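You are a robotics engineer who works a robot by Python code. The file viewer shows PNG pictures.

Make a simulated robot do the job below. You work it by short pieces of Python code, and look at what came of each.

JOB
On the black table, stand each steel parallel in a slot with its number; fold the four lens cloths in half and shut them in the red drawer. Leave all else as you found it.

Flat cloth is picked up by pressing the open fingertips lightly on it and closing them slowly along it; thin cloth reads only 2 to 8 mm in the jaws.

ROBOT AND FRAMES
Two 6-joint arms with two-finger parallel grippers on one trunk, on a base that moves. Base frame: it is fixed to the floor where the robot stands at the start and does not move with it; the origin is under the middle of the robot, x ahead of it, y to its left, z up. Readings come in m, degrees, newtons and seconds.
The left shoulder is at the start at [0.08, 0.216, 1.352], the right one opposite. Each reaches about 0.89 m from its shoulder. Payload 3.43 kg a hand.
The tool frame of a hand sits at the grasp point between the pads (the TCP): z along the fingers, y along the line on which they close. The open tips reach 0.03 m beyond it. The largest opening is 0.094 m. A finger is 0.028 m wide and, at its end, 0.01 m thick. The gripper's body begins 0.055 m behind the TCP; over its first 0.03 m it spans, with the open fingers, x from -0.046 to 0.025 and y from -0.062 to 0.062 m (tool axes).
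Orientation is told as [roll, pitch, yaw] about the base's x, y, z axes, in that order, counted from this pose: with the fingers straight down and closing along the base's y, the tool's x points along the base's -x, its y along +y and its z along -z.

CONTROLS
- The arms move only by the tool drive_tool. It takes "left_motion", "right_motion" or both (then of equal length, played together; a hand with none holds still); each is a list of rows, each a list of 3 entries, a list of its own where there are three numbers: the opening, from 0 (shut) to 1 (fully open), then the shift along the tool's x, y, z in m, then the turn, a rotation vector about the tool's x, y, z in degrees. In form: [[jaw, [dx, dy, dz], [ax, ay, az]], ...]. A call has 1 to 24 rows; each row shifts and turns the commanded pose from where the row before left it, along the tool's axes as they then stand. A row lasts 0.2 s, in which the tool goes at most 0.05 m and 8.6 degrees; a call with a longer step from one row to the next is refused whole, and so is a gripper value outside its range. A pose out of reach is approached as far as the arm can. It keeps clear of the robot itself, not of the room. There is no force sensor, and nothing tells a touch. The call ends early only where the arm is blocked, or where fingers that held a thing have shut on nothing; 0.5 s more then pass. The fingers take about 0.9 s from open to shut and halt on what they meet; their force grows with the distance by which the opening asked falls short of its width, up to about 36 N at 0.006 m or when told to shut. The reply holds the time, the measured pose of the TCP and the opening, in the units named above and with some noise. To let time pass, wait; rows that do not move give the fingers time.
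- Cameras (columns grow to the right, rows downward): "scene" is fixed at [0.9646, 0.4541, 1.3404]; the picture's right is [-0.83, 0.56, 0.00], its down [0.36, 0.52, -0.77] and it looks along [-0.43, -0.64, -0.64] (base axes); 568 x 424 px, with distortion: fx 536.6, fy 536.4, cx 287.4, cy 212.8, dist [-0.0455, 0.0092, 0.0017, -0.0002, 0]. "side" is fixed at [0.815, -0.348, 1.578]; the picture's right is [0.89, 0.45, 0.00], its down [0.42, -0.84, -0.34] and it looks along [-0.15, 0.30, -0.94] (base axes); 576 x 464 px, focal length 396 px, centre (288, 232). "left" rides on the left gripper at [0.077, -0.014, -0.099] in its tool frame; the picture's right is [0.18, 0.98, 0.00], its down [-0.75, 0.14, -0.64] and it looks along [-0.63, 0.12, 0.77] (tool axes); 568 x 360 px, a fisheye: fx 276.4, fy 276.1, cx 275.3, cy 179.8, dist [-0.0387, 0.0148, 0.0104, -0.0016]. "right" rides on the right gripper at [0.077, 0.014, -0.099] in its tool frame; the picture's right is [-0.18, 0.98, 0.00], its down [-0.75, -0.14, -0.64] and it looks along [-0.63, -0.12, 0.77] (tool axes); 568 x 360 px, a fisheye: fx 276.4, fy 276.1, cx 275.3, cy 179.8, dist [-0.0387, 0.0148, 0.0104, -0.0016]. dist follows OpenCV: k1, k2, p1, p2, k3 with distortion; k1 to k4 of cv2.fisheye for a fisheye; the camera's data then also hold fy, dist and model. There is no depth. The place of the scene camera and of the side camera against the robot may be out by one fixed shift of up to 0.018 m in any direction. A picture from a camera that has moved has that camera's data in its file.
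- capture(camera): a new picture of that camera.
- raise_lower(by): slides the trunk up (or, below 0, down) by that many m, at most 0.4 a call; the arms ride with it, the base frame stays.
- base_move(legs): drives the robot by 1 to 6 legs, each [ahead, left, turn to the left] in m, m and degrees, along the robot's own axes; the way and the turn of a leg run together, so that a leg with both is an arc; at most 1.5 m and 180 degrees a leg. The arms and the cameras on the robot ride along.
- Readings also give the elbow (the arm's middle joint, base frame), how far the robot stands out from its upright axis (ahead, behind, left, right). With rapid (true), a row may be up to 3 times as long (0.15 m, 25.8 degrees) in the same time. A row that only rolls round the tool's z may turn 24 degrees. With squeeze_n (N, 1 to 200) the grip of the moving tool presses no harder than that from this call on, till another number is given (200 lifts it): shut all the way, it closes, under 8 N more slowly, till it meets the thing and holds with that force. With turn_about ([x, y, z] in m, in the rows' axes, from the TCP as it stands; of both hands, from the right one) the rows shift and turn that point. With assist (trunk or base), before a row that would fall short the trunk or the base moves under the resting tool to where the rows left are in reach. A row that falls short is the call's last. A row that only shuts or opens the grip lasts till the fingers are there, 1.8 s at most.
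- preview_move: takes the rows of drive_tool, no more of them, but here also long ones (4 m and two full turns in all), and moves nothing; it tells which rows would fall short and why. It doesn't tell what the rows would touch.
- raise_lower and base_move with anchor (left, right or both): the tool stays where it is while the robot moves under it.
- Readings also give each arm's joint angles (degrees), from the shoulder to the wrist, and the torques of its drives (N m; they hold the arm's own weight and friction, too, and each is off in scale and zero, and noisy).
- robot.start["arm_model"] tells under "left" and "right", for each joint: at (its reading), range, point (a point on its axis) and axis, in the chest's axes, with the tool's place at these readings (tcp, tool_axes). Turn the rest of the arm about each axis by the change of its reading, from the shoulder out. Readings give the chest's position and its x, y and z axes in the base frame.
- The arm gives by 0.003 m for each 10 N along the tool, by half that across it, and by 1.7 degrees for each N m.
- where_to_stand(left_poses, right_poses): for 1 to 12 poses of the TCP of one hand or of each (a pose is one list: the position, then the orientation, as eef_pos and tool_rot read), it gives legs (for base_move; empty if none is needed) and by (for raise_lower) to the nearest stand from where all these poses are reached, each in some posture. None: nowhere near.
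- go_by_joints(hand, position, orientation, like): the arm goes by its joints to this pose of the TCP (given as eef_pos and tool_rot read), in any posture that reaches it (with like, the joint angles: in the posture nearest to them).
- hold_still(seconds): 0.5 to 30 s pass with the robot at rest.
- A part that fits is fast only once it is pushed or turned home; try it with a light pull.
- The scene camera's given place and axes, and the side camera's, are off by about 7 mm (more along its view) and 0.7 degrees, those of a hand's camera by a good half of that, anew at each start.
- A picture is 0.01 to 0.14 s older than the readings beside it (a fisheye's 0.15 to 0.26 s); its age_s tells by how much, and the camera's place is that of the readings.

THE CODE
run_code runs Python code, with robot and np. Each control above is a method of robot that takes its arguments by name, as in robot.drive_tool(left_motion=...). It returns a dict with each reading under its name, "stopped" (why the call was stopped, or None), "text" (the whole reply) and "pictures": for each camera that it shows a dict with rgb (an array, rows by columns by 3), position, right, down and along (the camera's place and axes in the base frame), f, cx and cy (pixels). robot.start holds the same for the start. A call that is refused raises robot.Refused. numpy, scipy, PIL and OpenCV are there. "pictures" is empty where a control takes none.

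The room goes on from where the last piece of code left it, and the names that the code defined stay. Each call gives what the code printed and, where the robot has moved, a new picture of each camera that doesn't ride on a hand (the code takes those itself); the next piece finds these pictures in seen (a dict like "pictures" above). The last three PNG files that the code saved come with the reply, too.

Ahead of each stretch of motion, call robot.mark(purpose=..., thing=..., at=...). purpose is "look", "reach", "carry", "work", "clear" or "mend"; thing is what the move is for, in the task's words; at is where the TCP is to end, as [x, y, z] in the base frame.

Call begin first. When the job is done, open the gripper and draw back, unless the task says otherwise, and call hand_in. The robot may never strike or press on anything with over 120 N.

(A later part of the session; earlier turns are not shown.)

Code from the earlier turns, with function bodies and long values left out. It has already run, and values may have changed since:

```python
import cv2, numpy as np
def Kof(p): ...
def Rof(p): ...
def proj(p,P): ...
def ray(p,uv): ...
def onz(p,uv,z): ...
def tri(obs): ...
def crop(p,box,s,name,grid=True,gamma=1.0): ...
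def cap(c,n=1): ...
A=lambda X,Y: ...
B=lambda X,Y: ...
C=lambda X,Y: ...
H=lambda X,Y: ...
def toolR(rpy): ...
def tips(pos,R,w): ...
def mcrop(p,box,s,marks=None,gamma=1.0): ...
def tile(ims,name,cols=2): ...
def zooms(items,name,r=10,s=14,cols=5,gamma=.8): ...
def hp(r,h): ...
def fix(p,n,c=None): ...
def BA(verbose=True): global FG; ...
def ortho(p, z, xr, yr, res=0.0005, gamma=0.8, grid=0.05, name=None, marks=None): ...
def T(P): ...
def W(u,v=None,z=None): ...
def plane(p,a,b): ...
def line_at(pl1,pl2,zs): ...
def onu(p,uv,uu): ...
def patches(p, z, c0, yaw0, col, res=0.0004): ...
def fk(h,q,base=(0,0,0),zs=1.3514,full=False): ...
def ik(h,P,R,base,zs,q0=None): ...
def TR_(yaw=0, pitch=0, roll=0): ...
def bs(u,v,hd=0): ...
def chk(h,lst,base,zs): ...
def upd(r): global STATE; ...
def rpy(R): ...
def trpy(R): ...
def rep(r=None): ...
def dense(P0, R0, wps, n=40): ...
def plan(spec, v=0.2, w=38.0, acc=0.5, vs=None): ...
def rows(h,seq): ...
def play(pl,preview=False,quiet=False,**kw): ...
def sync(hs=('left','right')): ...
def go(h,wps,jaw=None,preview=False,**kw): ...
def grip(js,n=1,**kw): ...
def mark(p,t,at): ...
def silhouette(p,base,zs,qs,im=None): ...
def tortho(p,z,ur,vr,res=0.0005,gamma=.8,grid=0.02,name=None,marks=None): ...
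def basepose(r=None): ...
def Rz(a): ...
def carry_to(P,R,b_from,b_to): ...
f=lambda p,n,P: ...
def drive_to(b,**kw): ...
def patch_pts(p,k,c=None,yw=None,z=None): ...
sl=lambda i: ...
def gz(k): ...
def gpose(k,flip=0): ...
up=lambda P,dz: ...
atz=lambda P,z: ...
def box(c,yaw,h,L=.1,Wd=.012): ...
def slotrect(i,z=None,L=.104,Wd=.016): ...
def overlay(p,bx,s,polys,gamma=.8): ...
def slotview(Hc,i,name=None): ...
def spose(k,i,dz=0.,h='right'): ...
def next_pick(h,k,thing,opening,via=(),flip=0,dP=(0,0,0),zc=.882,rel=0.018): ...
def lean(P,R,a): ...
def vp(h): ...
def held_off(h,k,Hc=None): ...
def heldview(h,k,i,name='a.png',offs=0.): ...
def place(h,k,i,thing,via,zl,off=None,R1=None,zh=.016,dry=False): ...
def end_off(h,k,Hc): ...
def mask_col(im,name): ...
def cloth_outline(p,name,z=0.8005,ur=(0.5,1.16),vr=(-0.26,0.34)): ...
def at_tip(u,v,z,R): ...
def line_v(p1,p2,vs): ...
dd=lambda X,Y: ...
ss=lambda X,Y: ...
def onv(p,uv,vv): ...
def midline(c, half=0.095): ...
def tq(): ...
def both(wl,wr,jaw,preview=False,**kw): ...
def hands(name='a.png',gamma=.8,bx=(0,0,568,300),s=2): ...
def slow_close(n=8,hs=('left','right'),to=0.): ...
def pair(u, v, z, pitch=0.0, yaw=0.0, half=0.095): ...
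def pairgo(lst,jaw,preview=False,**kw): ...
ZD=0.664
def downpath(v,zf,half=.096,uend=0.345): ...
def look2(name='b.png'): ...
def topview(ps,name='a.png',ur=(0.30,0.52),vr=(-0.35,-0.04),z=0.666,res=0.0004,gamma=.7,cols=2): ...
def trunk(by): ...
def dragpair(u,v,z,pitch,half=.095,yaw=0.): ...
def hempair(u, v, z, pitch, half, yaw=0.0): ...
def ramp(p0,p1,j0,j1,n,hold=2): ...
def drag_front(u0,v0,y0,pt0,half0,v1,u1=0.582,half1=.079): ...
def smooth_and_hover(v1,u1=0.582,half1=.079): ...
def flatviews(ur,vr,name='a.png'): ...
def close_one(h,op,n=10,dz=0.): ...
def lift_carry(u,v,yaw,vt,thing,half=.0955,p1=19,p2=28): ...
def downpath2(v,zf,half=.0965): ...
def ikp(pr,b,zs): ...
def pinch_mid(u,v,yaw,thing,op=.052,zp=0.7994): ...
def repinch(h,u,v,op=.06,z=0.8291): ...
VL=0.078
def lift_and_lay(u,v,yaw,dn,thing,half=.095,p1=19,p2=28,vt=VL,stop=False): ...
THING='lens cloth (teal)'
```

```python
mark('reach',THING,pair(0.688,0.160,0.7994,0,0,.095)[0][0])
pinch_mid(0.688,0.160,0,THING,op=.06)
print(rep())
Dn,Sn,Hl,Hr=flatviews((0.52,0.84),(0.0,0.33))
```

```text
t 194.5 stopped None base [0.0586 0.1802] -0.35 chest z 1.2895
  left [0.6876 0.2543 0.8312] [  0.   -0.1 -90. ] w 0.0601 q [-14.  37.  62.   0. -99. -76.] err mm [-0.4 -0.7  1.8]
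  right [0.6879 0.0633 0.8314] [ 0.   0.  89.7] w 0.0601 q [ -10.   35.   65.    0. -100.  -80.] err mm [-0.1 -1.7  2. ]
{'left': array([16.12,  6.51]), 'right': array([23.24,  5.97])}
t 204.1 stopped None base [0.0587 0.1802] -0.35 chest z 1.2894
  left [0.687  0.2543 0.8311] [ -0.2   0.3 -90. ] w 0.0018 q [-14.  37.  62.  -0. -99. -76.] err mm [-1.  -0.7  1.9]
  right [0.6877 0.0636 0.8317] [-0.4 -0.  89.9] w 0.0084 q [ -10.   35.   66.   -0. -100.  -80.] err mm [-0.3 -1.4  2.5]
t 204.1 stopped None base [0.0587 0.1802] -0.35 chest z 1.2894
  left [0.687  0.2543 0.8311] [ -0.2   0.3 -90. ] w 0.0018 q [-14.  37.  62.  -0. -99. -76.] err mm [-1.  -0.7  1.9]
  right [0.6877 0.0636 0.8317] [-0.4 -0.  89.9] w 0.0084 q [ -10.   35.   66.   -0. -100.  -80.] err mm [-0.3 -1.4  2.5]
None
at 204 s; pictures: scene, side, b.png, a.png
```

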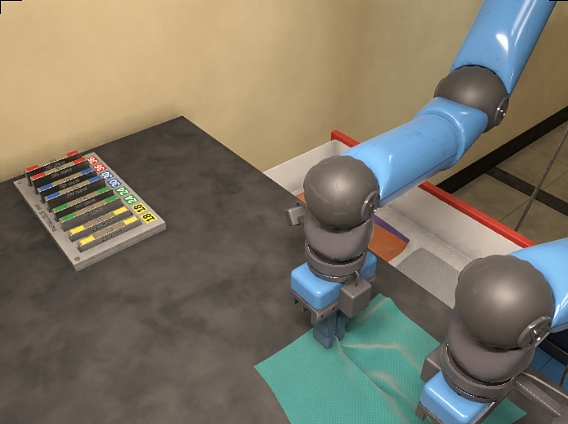

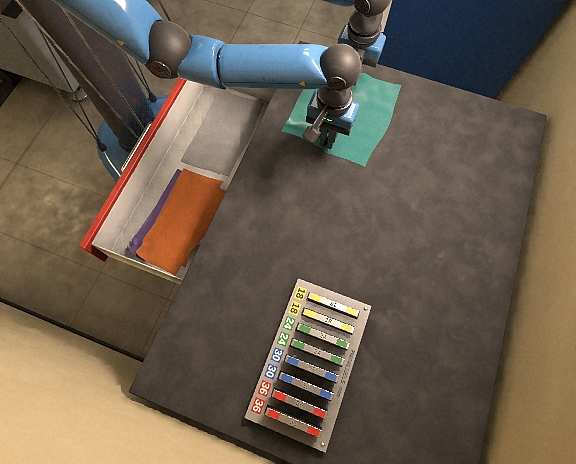

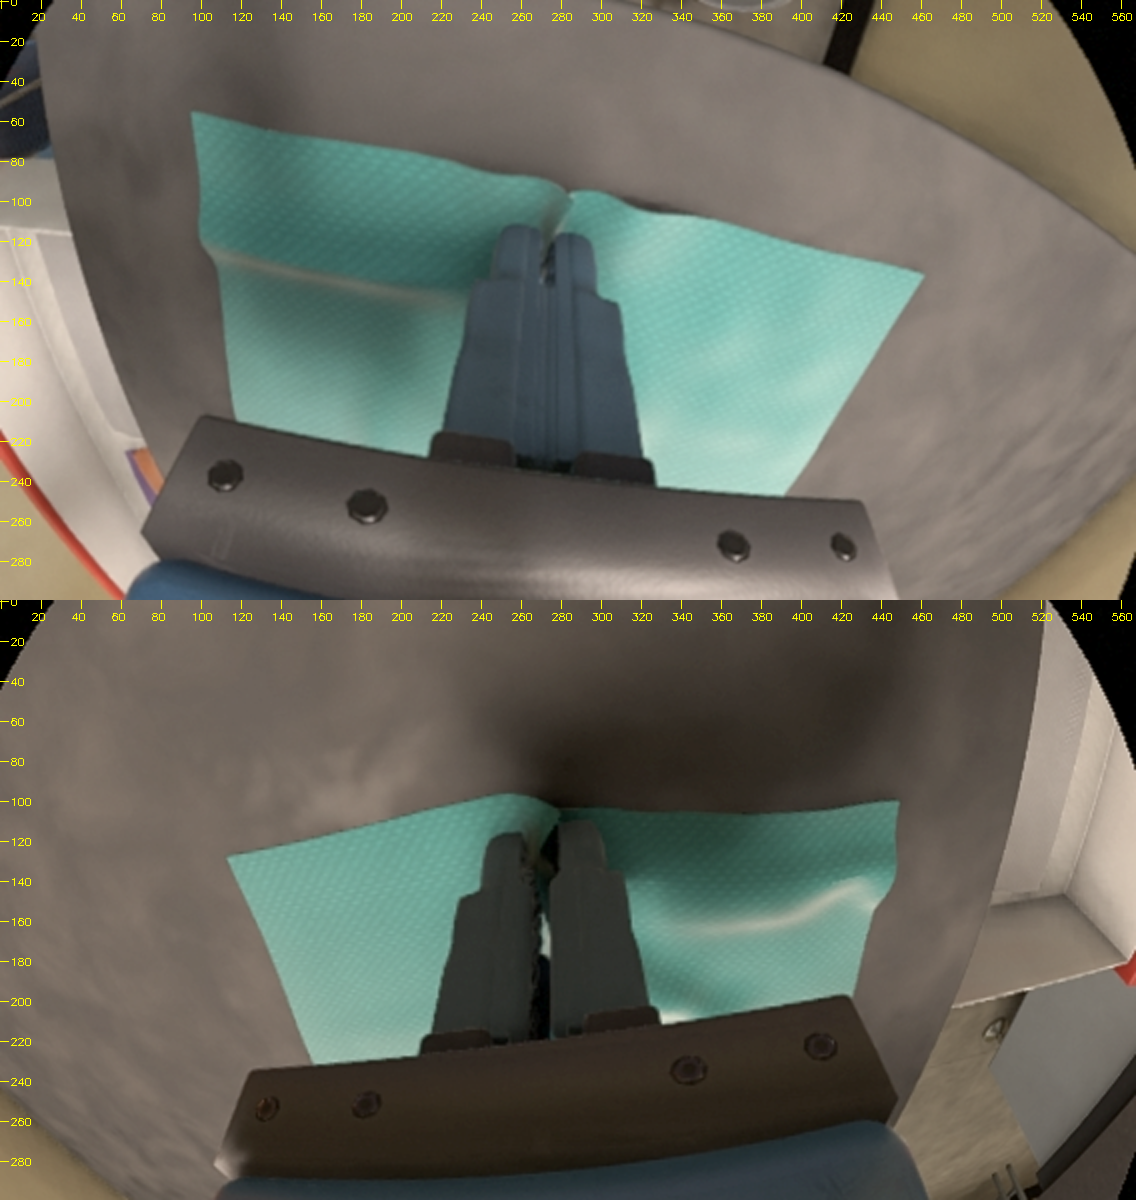

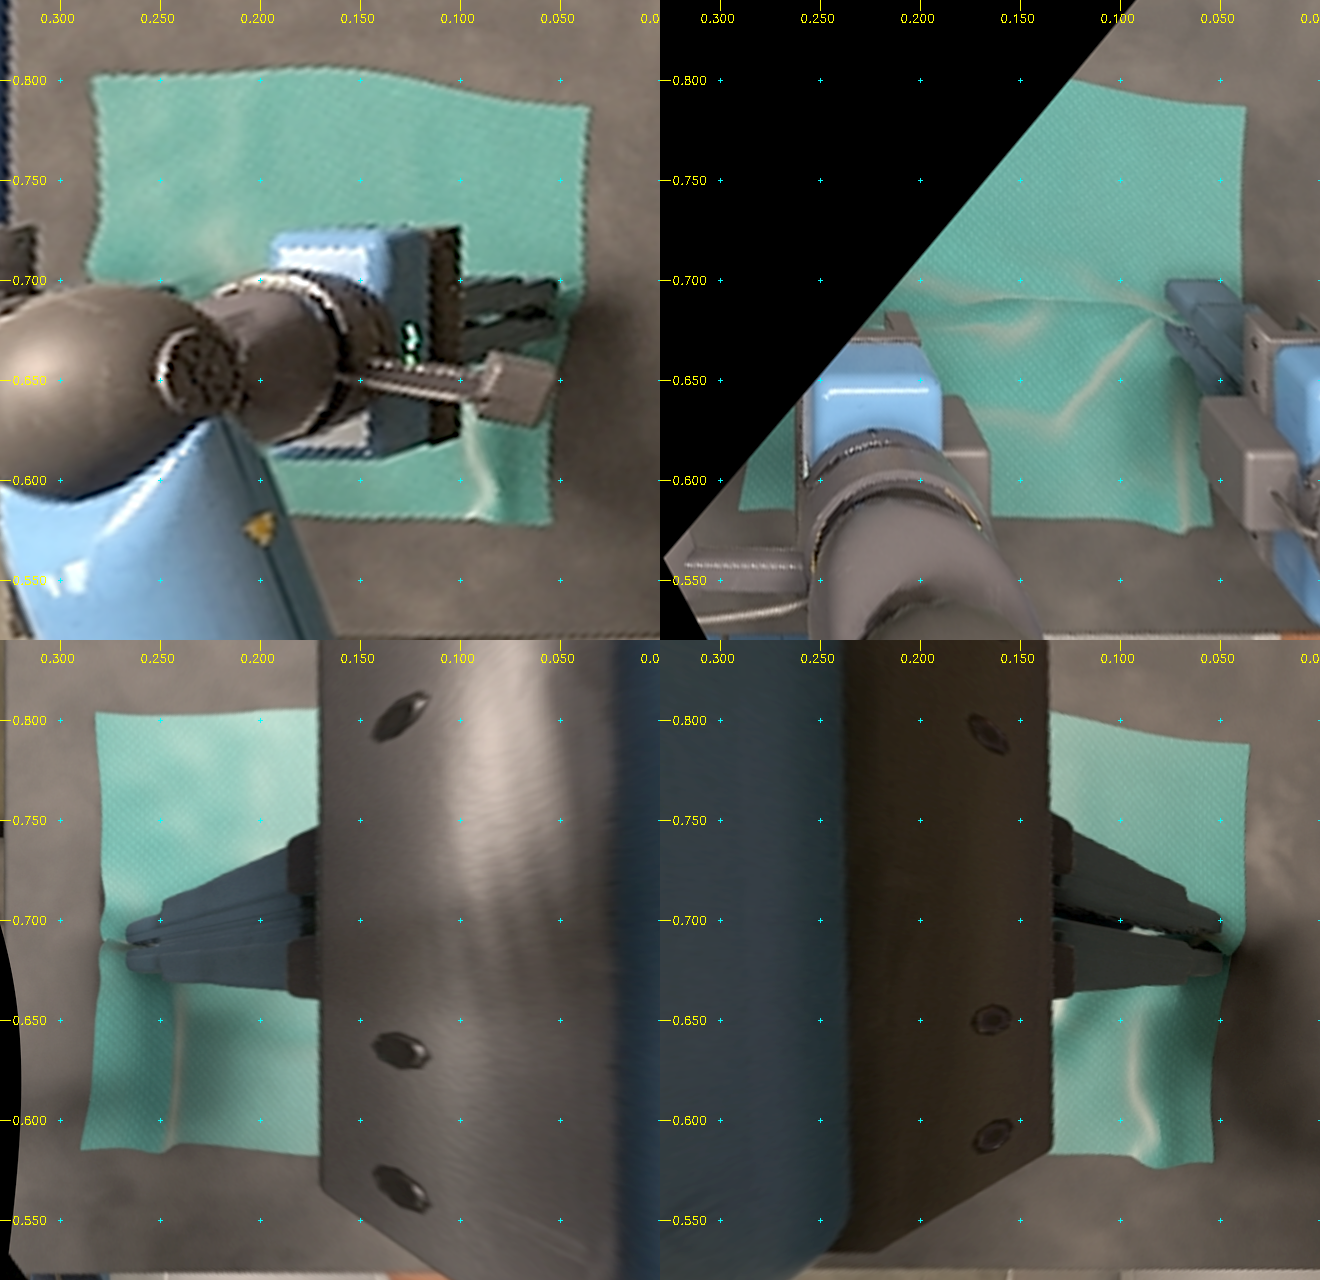

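```python
lift_and_lay(0.688,0.160,0,downpath2(VL,ZD),THING,stop=True)
print(rep())
Hl,Hr=hands(); Dn,Sn=look2()
```

```text
18 rows: every row is in reach
t 208.3 stopped None base [0.0587 0.1802] -0.35 chest z 1.2894
  left [0.4773 0.1732 0.9553] [ 27.8  -0.1 -89.8] w 0.0018 q [ -42.    7.  129.  -20. -113.  -59.] err mm [-0.6 -0.8  0.8]
  right [ 0.4766 -0.02    0.955 ] [-28.   -0.1  90.1] w 0.0077 q [  -4.   -6.  144.   -2. -110.  -88.] err mm [-1.3 -2.   0.5]
t 208.3 stopped None base [0.0587 0.1802] -0.35 chest z 1.2894
  left [0.4773 0.1732 0.9553] [ 27.8  -0.1 -89.8] w 0.0018 q [ -42.    7.  129.  -20. -113.  -59.] err mm [-0.6 -0.8  0.8]
  right [ 0.4766 -0.02    0.955 ] [-28.   -0.1  90.1] w 0.0077 q [  -4.   -6.  144.   -2. -110.  -88.] err mm [-1.3 -2.   0.5]
None
at 209 s; pictures: scene, side, a.png, b.png
```

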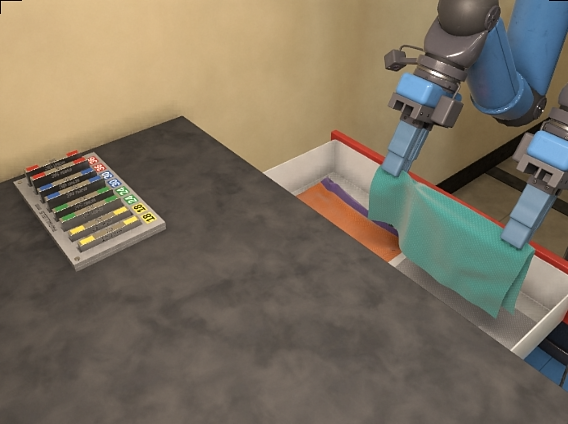

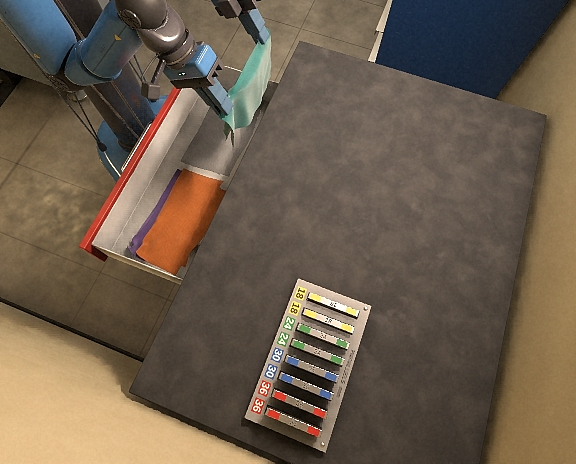

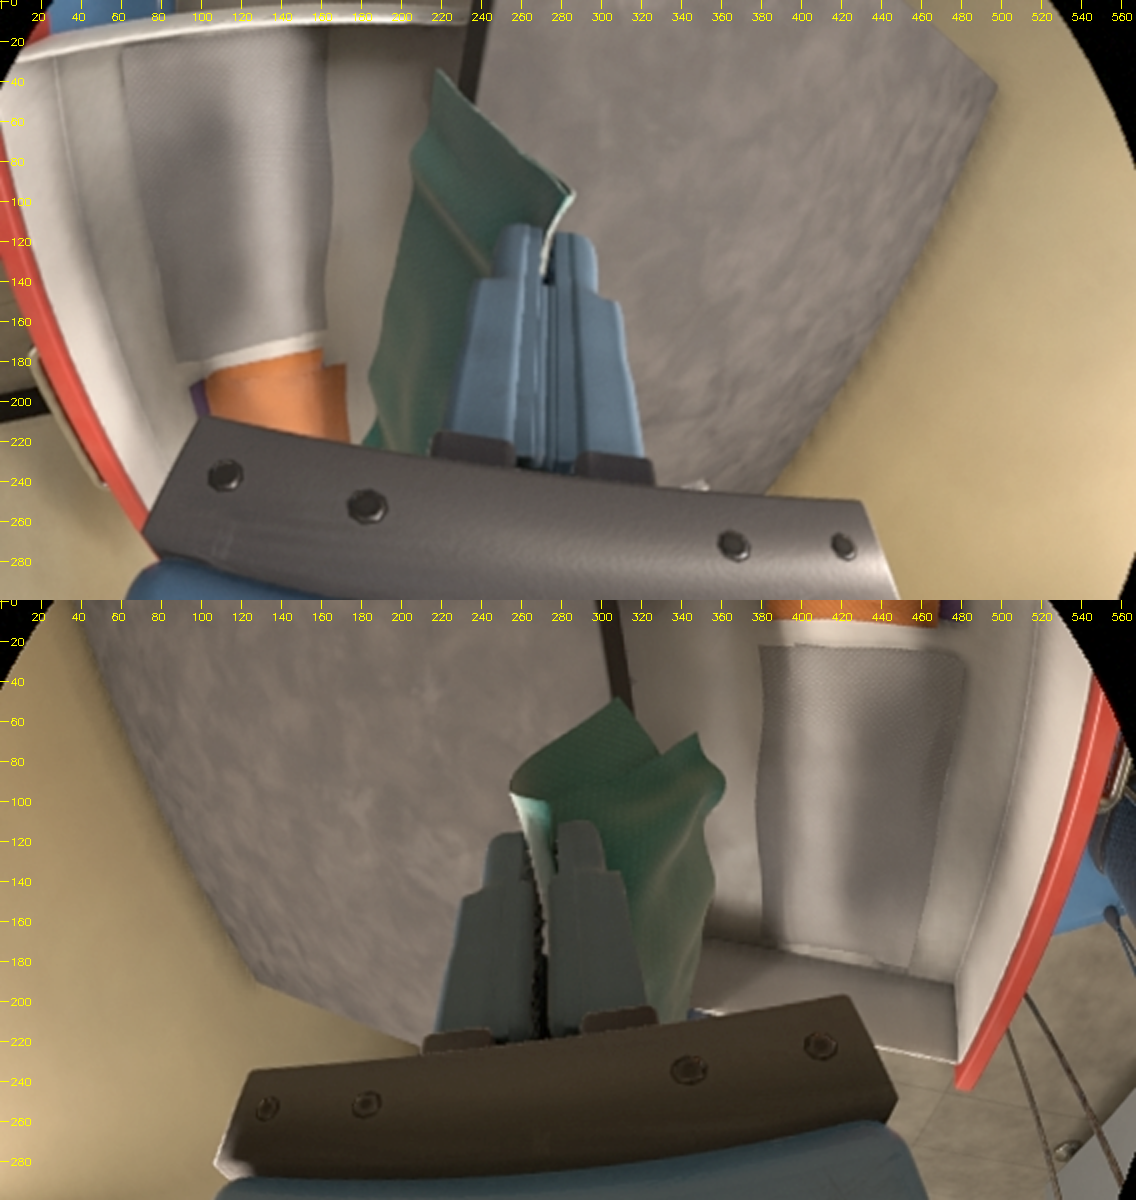

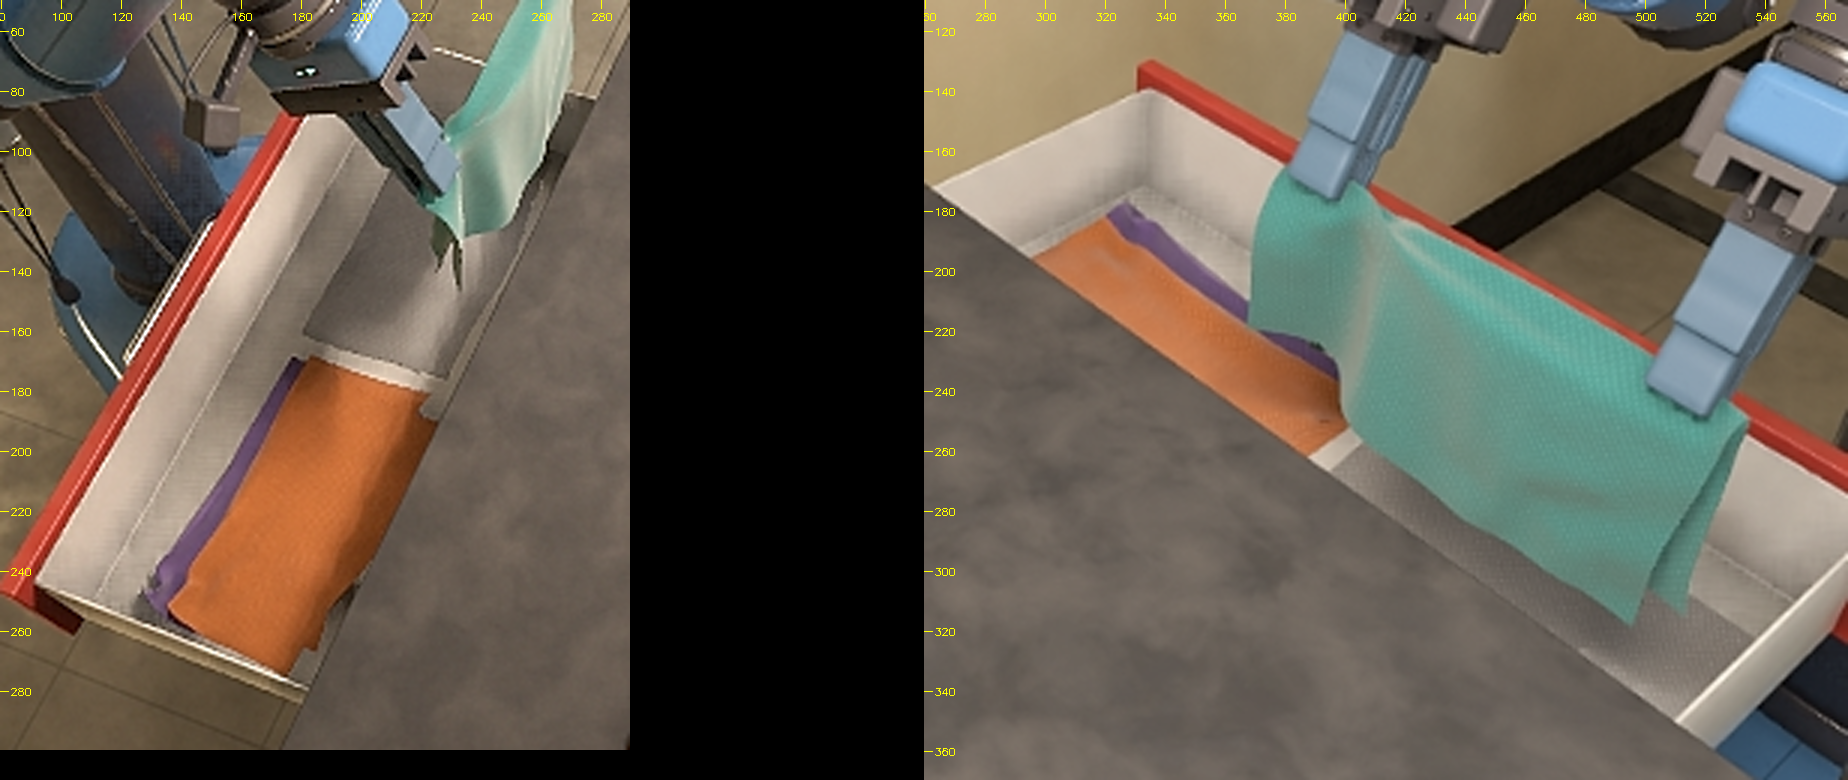

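```python
tile([mcrop(Dn,(190,10,290,160),6,gamma=.9),mcrop(Sn,(350,150,550,330),5,gamma=.9)],'a.png')
```

```text
at 209 s; pictures: a.png
```

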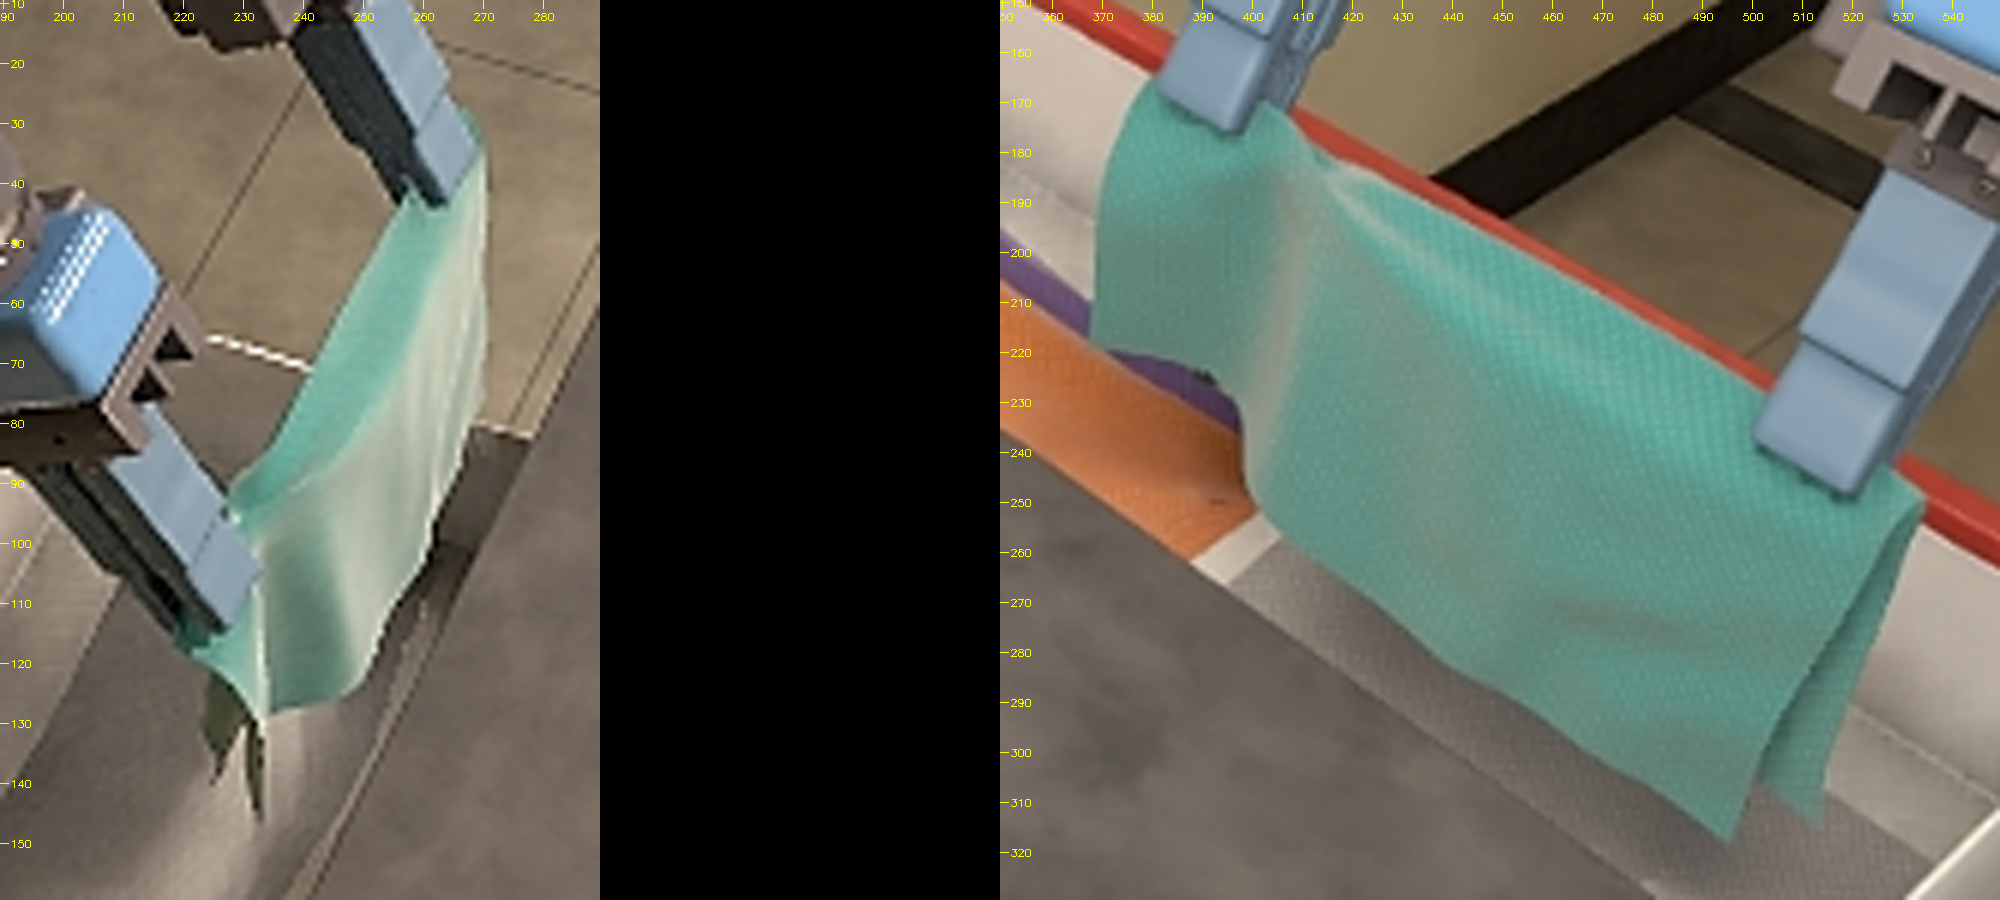

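```python
for nm,obs in {'R far':[(Dn,(233,146.5)),(Sn,(367.5,218.5)),(Hr,(308,49))],'R near':[(Dn,(224.8,140)),(Hr,(347,66))],
 'L far':[(Sn,(495.5,318)),(Hl,(218,34))],'L near':[(Sn,(513.5,315)),(Hl,(218,34))],'L crease':[(Sn,(534.5,249)),(Hl,(286,96))],'R crease':[(Dn,(233,129)),(Hr,(254,95))]}.items():
    X,e=tri(obs); print(nm,np.round(T(X),4),e)
```

```text
R far [ 0.5044 -0.0436  0.8352] [0.0011, 0.0007, 0.0016]
R near [ 0.4762 -0.0275  0.824 ] [0.0002, 0.0002]
L far [0.4973 0.1952 0.8063] [0.0064, 0.0064]
L near [0.4904 0.2059 0.8241] [0.0007, 0.0007]
L crease [0.4903 0.2004 0.9366] [0.0001, 0.0001]
R crease [ 0.5138 -0.0388  0.9065] [0.0037, 0.0037]
at 209 s; pictures: none, as the robot has not moved
```

```python
dn=downpath2(VL-0.002,ZD)
r=pairgo(dn,0,preview=True); assert 'every row' in r['text']
mark('carry',THING,dn[-1][0][0][0])
pairgo(dn,0,vs=[.12,.08,.08,.05],acc=.25)
print(tq())
Hl,Hr=hands('a.png'); Dn,Sn=look2('b.png'); topview([Dn,Sn,Hl,Hr],'c.png',vr=(-0.08,0.23))
```

```text
10 rows: every row is in reach
t 213.2 stopped None base [0.0587 0.1802] -0.35 chest z 1.2894
  left [0.3608 0.1719 0.7061] [  0.    0.1 -89.9] w 0.0018 q [-45.  -6. 101.  -0. -94. -44.] err mm [-0.2 -0.6  1.1]
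  right [ 0.3604 -0.0215  0.7054] [-0.2  0.  89.7] w 0.0077 q [ -4. -21. 113.   0. -91. -86.] err mm [-0.6 -1.   0.4]
{'left': array([6.49, 6.38]), 'right': array([2.32, 6.93])}
at 213 s; pictures: scene, side, a.png, b.png, c.png
```

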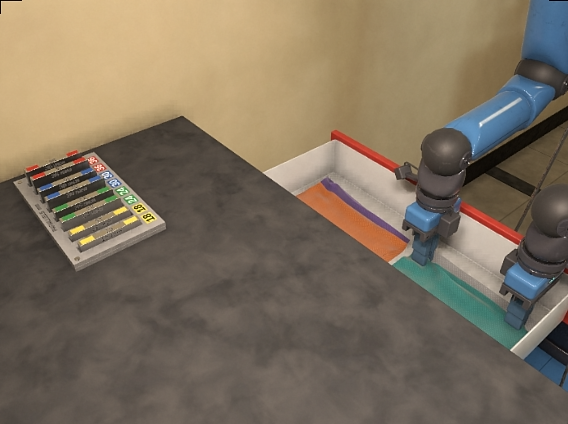

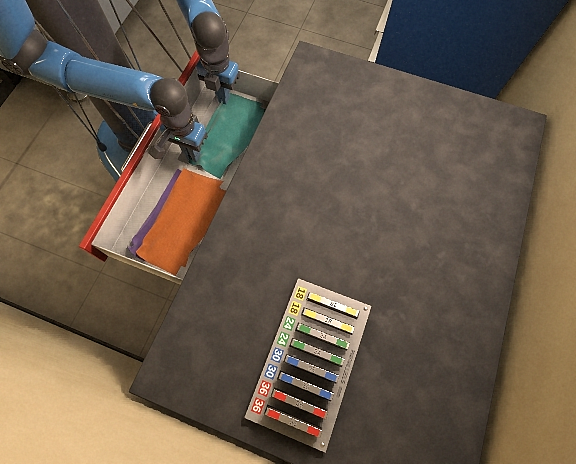

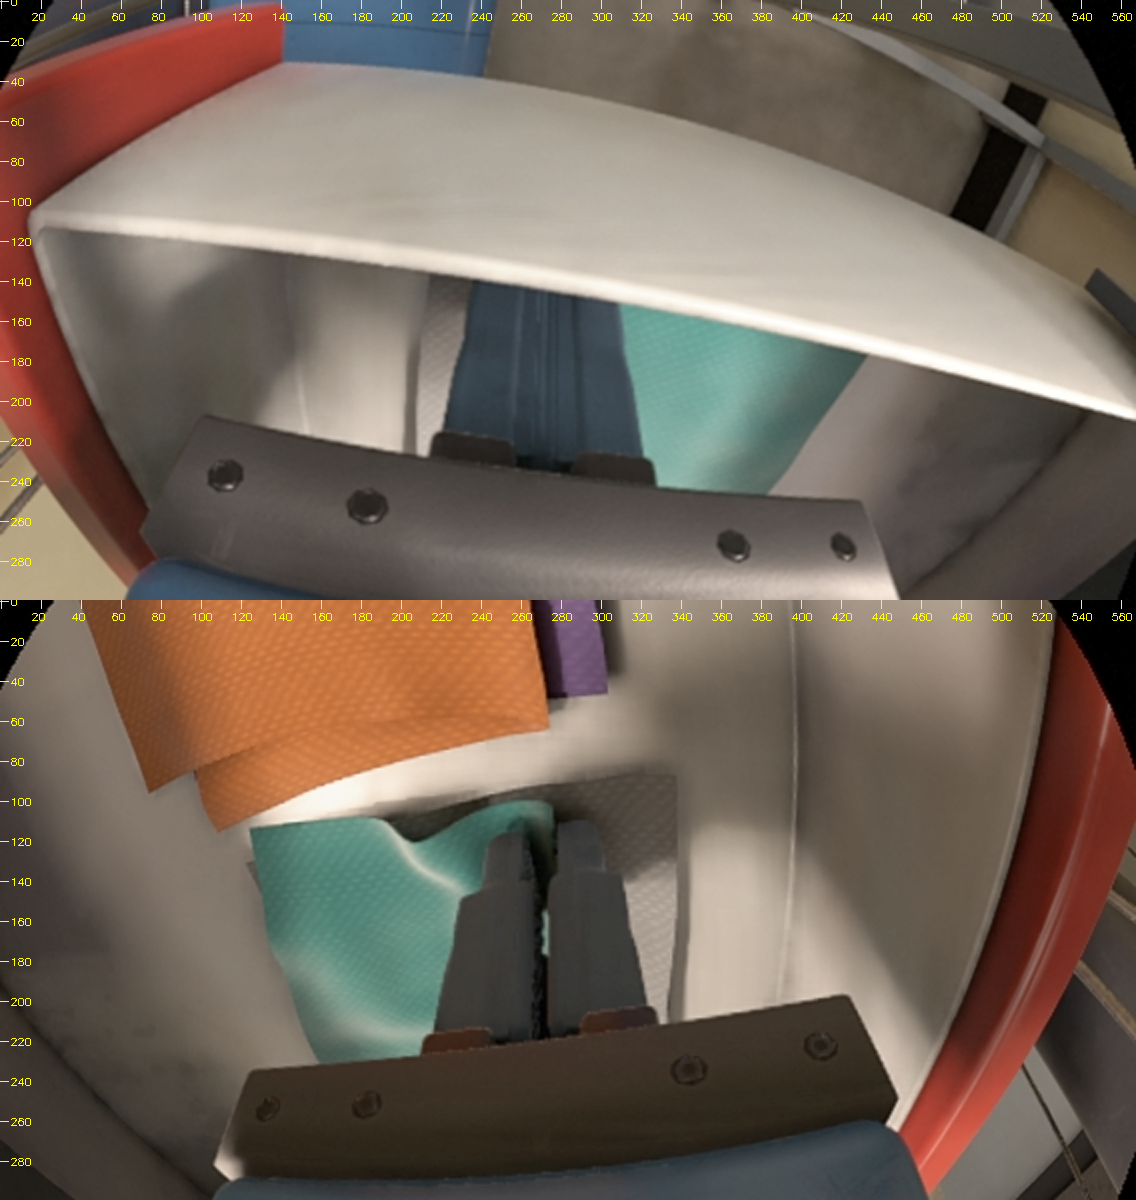

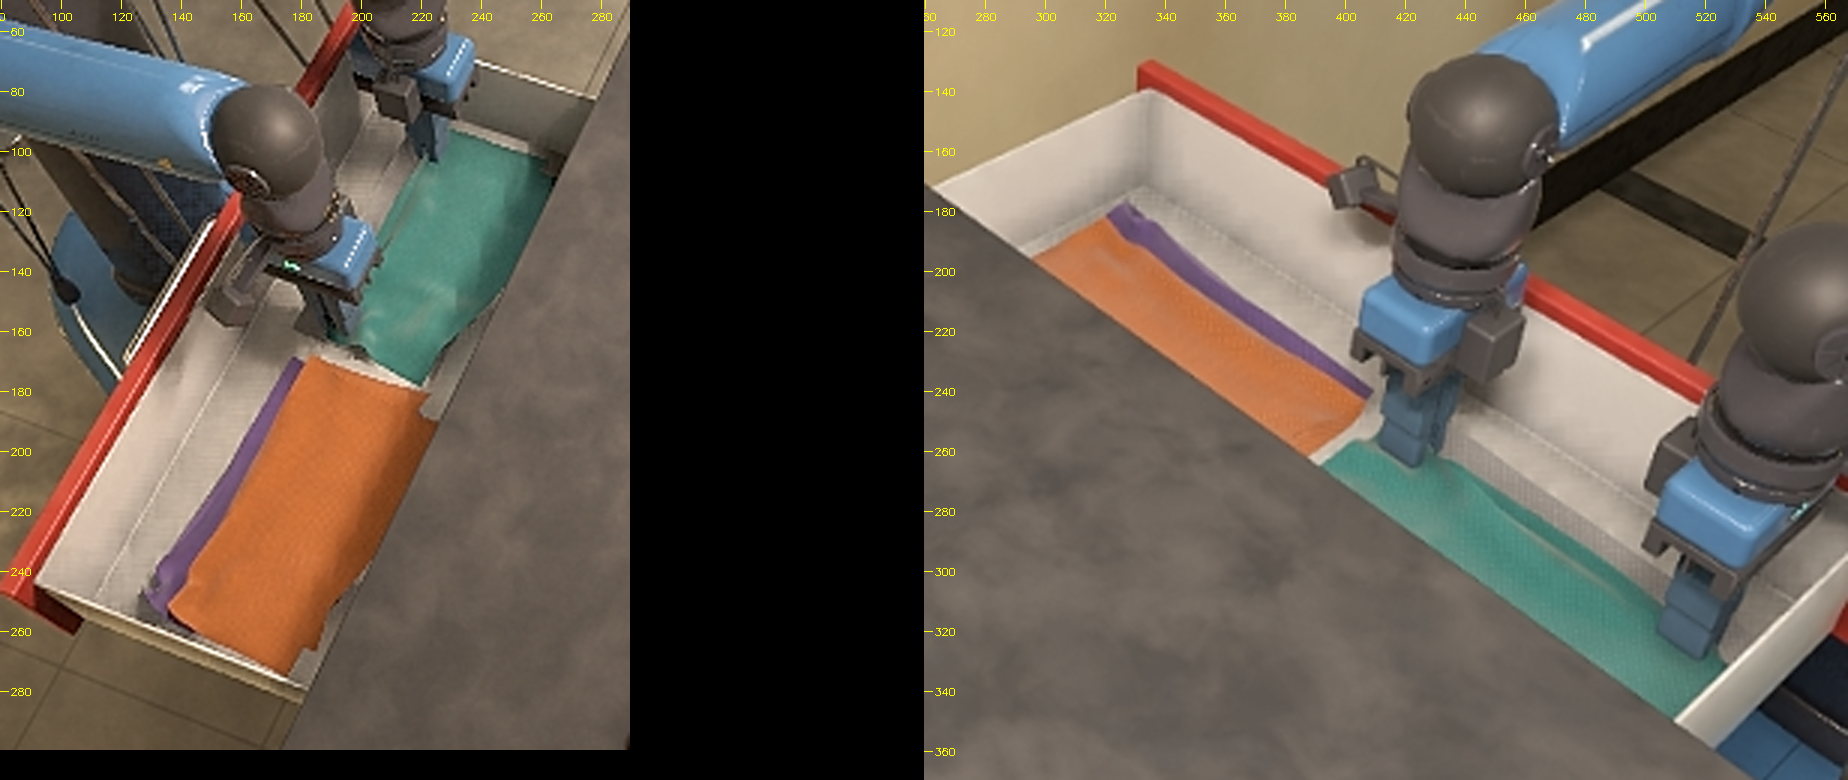

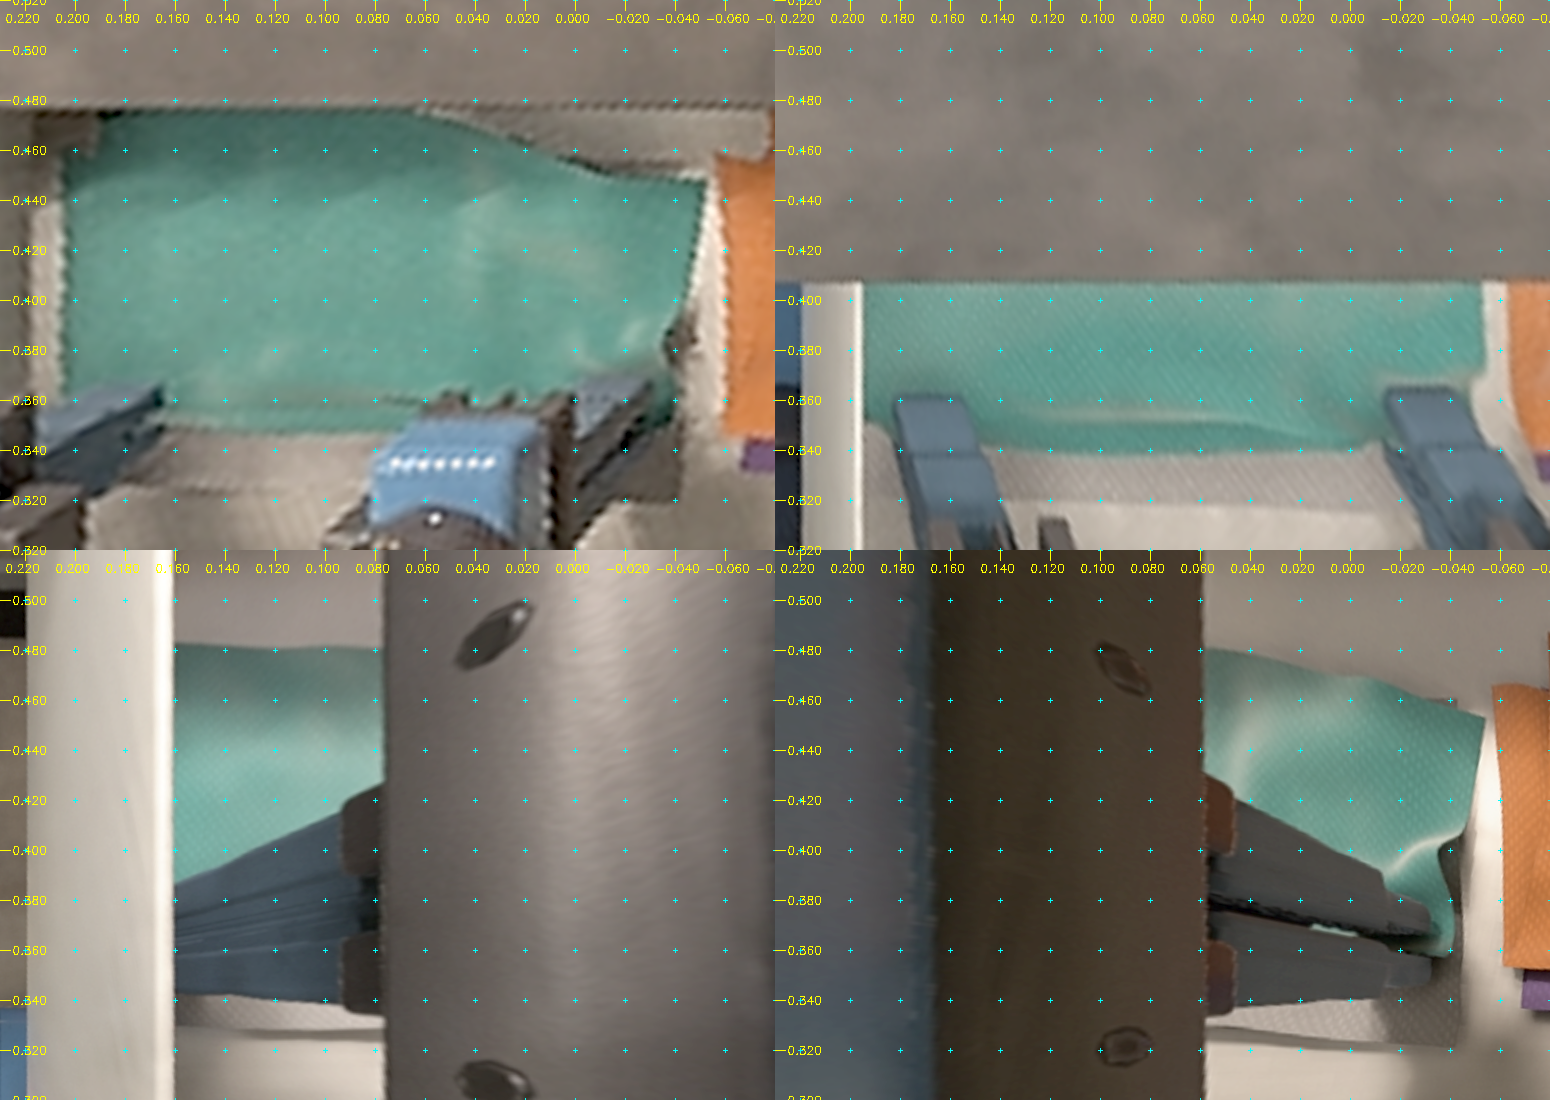

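```python
vv=VL-0.002
mark('clear',THING,pair(0.363,vv,ZD+.055,0,0,.0965)[0][0])
grip({'left':.024,'right':.028})
pairgo([(pair(0.362,vv,ZD+.03,0,0,.0965),.005),(pair(0.365,vv,ZD+.075,0,0,.0965),0)],.028,vs=[.04,.08])
Hl,Hr=hands('a.png'); Dn,Sn=look2('b.png'); topview([Dn,Sn,Hl,Hr],'c.png',vr=(-0.08,0.23))
```

```text
t 213.9 stopped None base [0.0587 0.1802] -0.35 chest z 1.2894
  left [0.3608 0.1719 0.7057] [ -0.1   0.2 -89.9] w 0.0238 q [-45.  -6. 101.  -0. -94. -44.] err mm [-0.2 -0.6  0.7]
  right [ 0.3605 -0.0217  0.7051] [-0.2  0.  89.7] w 0.0277 q [ -4. -21. 113.   0. -91. -86.] err mm [-0.5 -1.2  0.1]
t 215.5 stopped None base [0.0587 0.1802] -0.35 chest z 1.2894
  left [0.3641 0.172  0.7706] [  0.    0.1 -89.9] w 0.0278 q [ -45.   -6.  111.   -0. -106.  -45.] err mm [-0.9 -0.5  1.6]
  right [ 0.3637 -0.0221  0.7693] [-0.2  0.  89.7] w 0.0277 q [  -4.  -21.  124.    0. -103.  -86.] err mm [-1.3 -1.6  0.3]
at 216 s; pictures: scene, side, a.png, b.png, c.png
```

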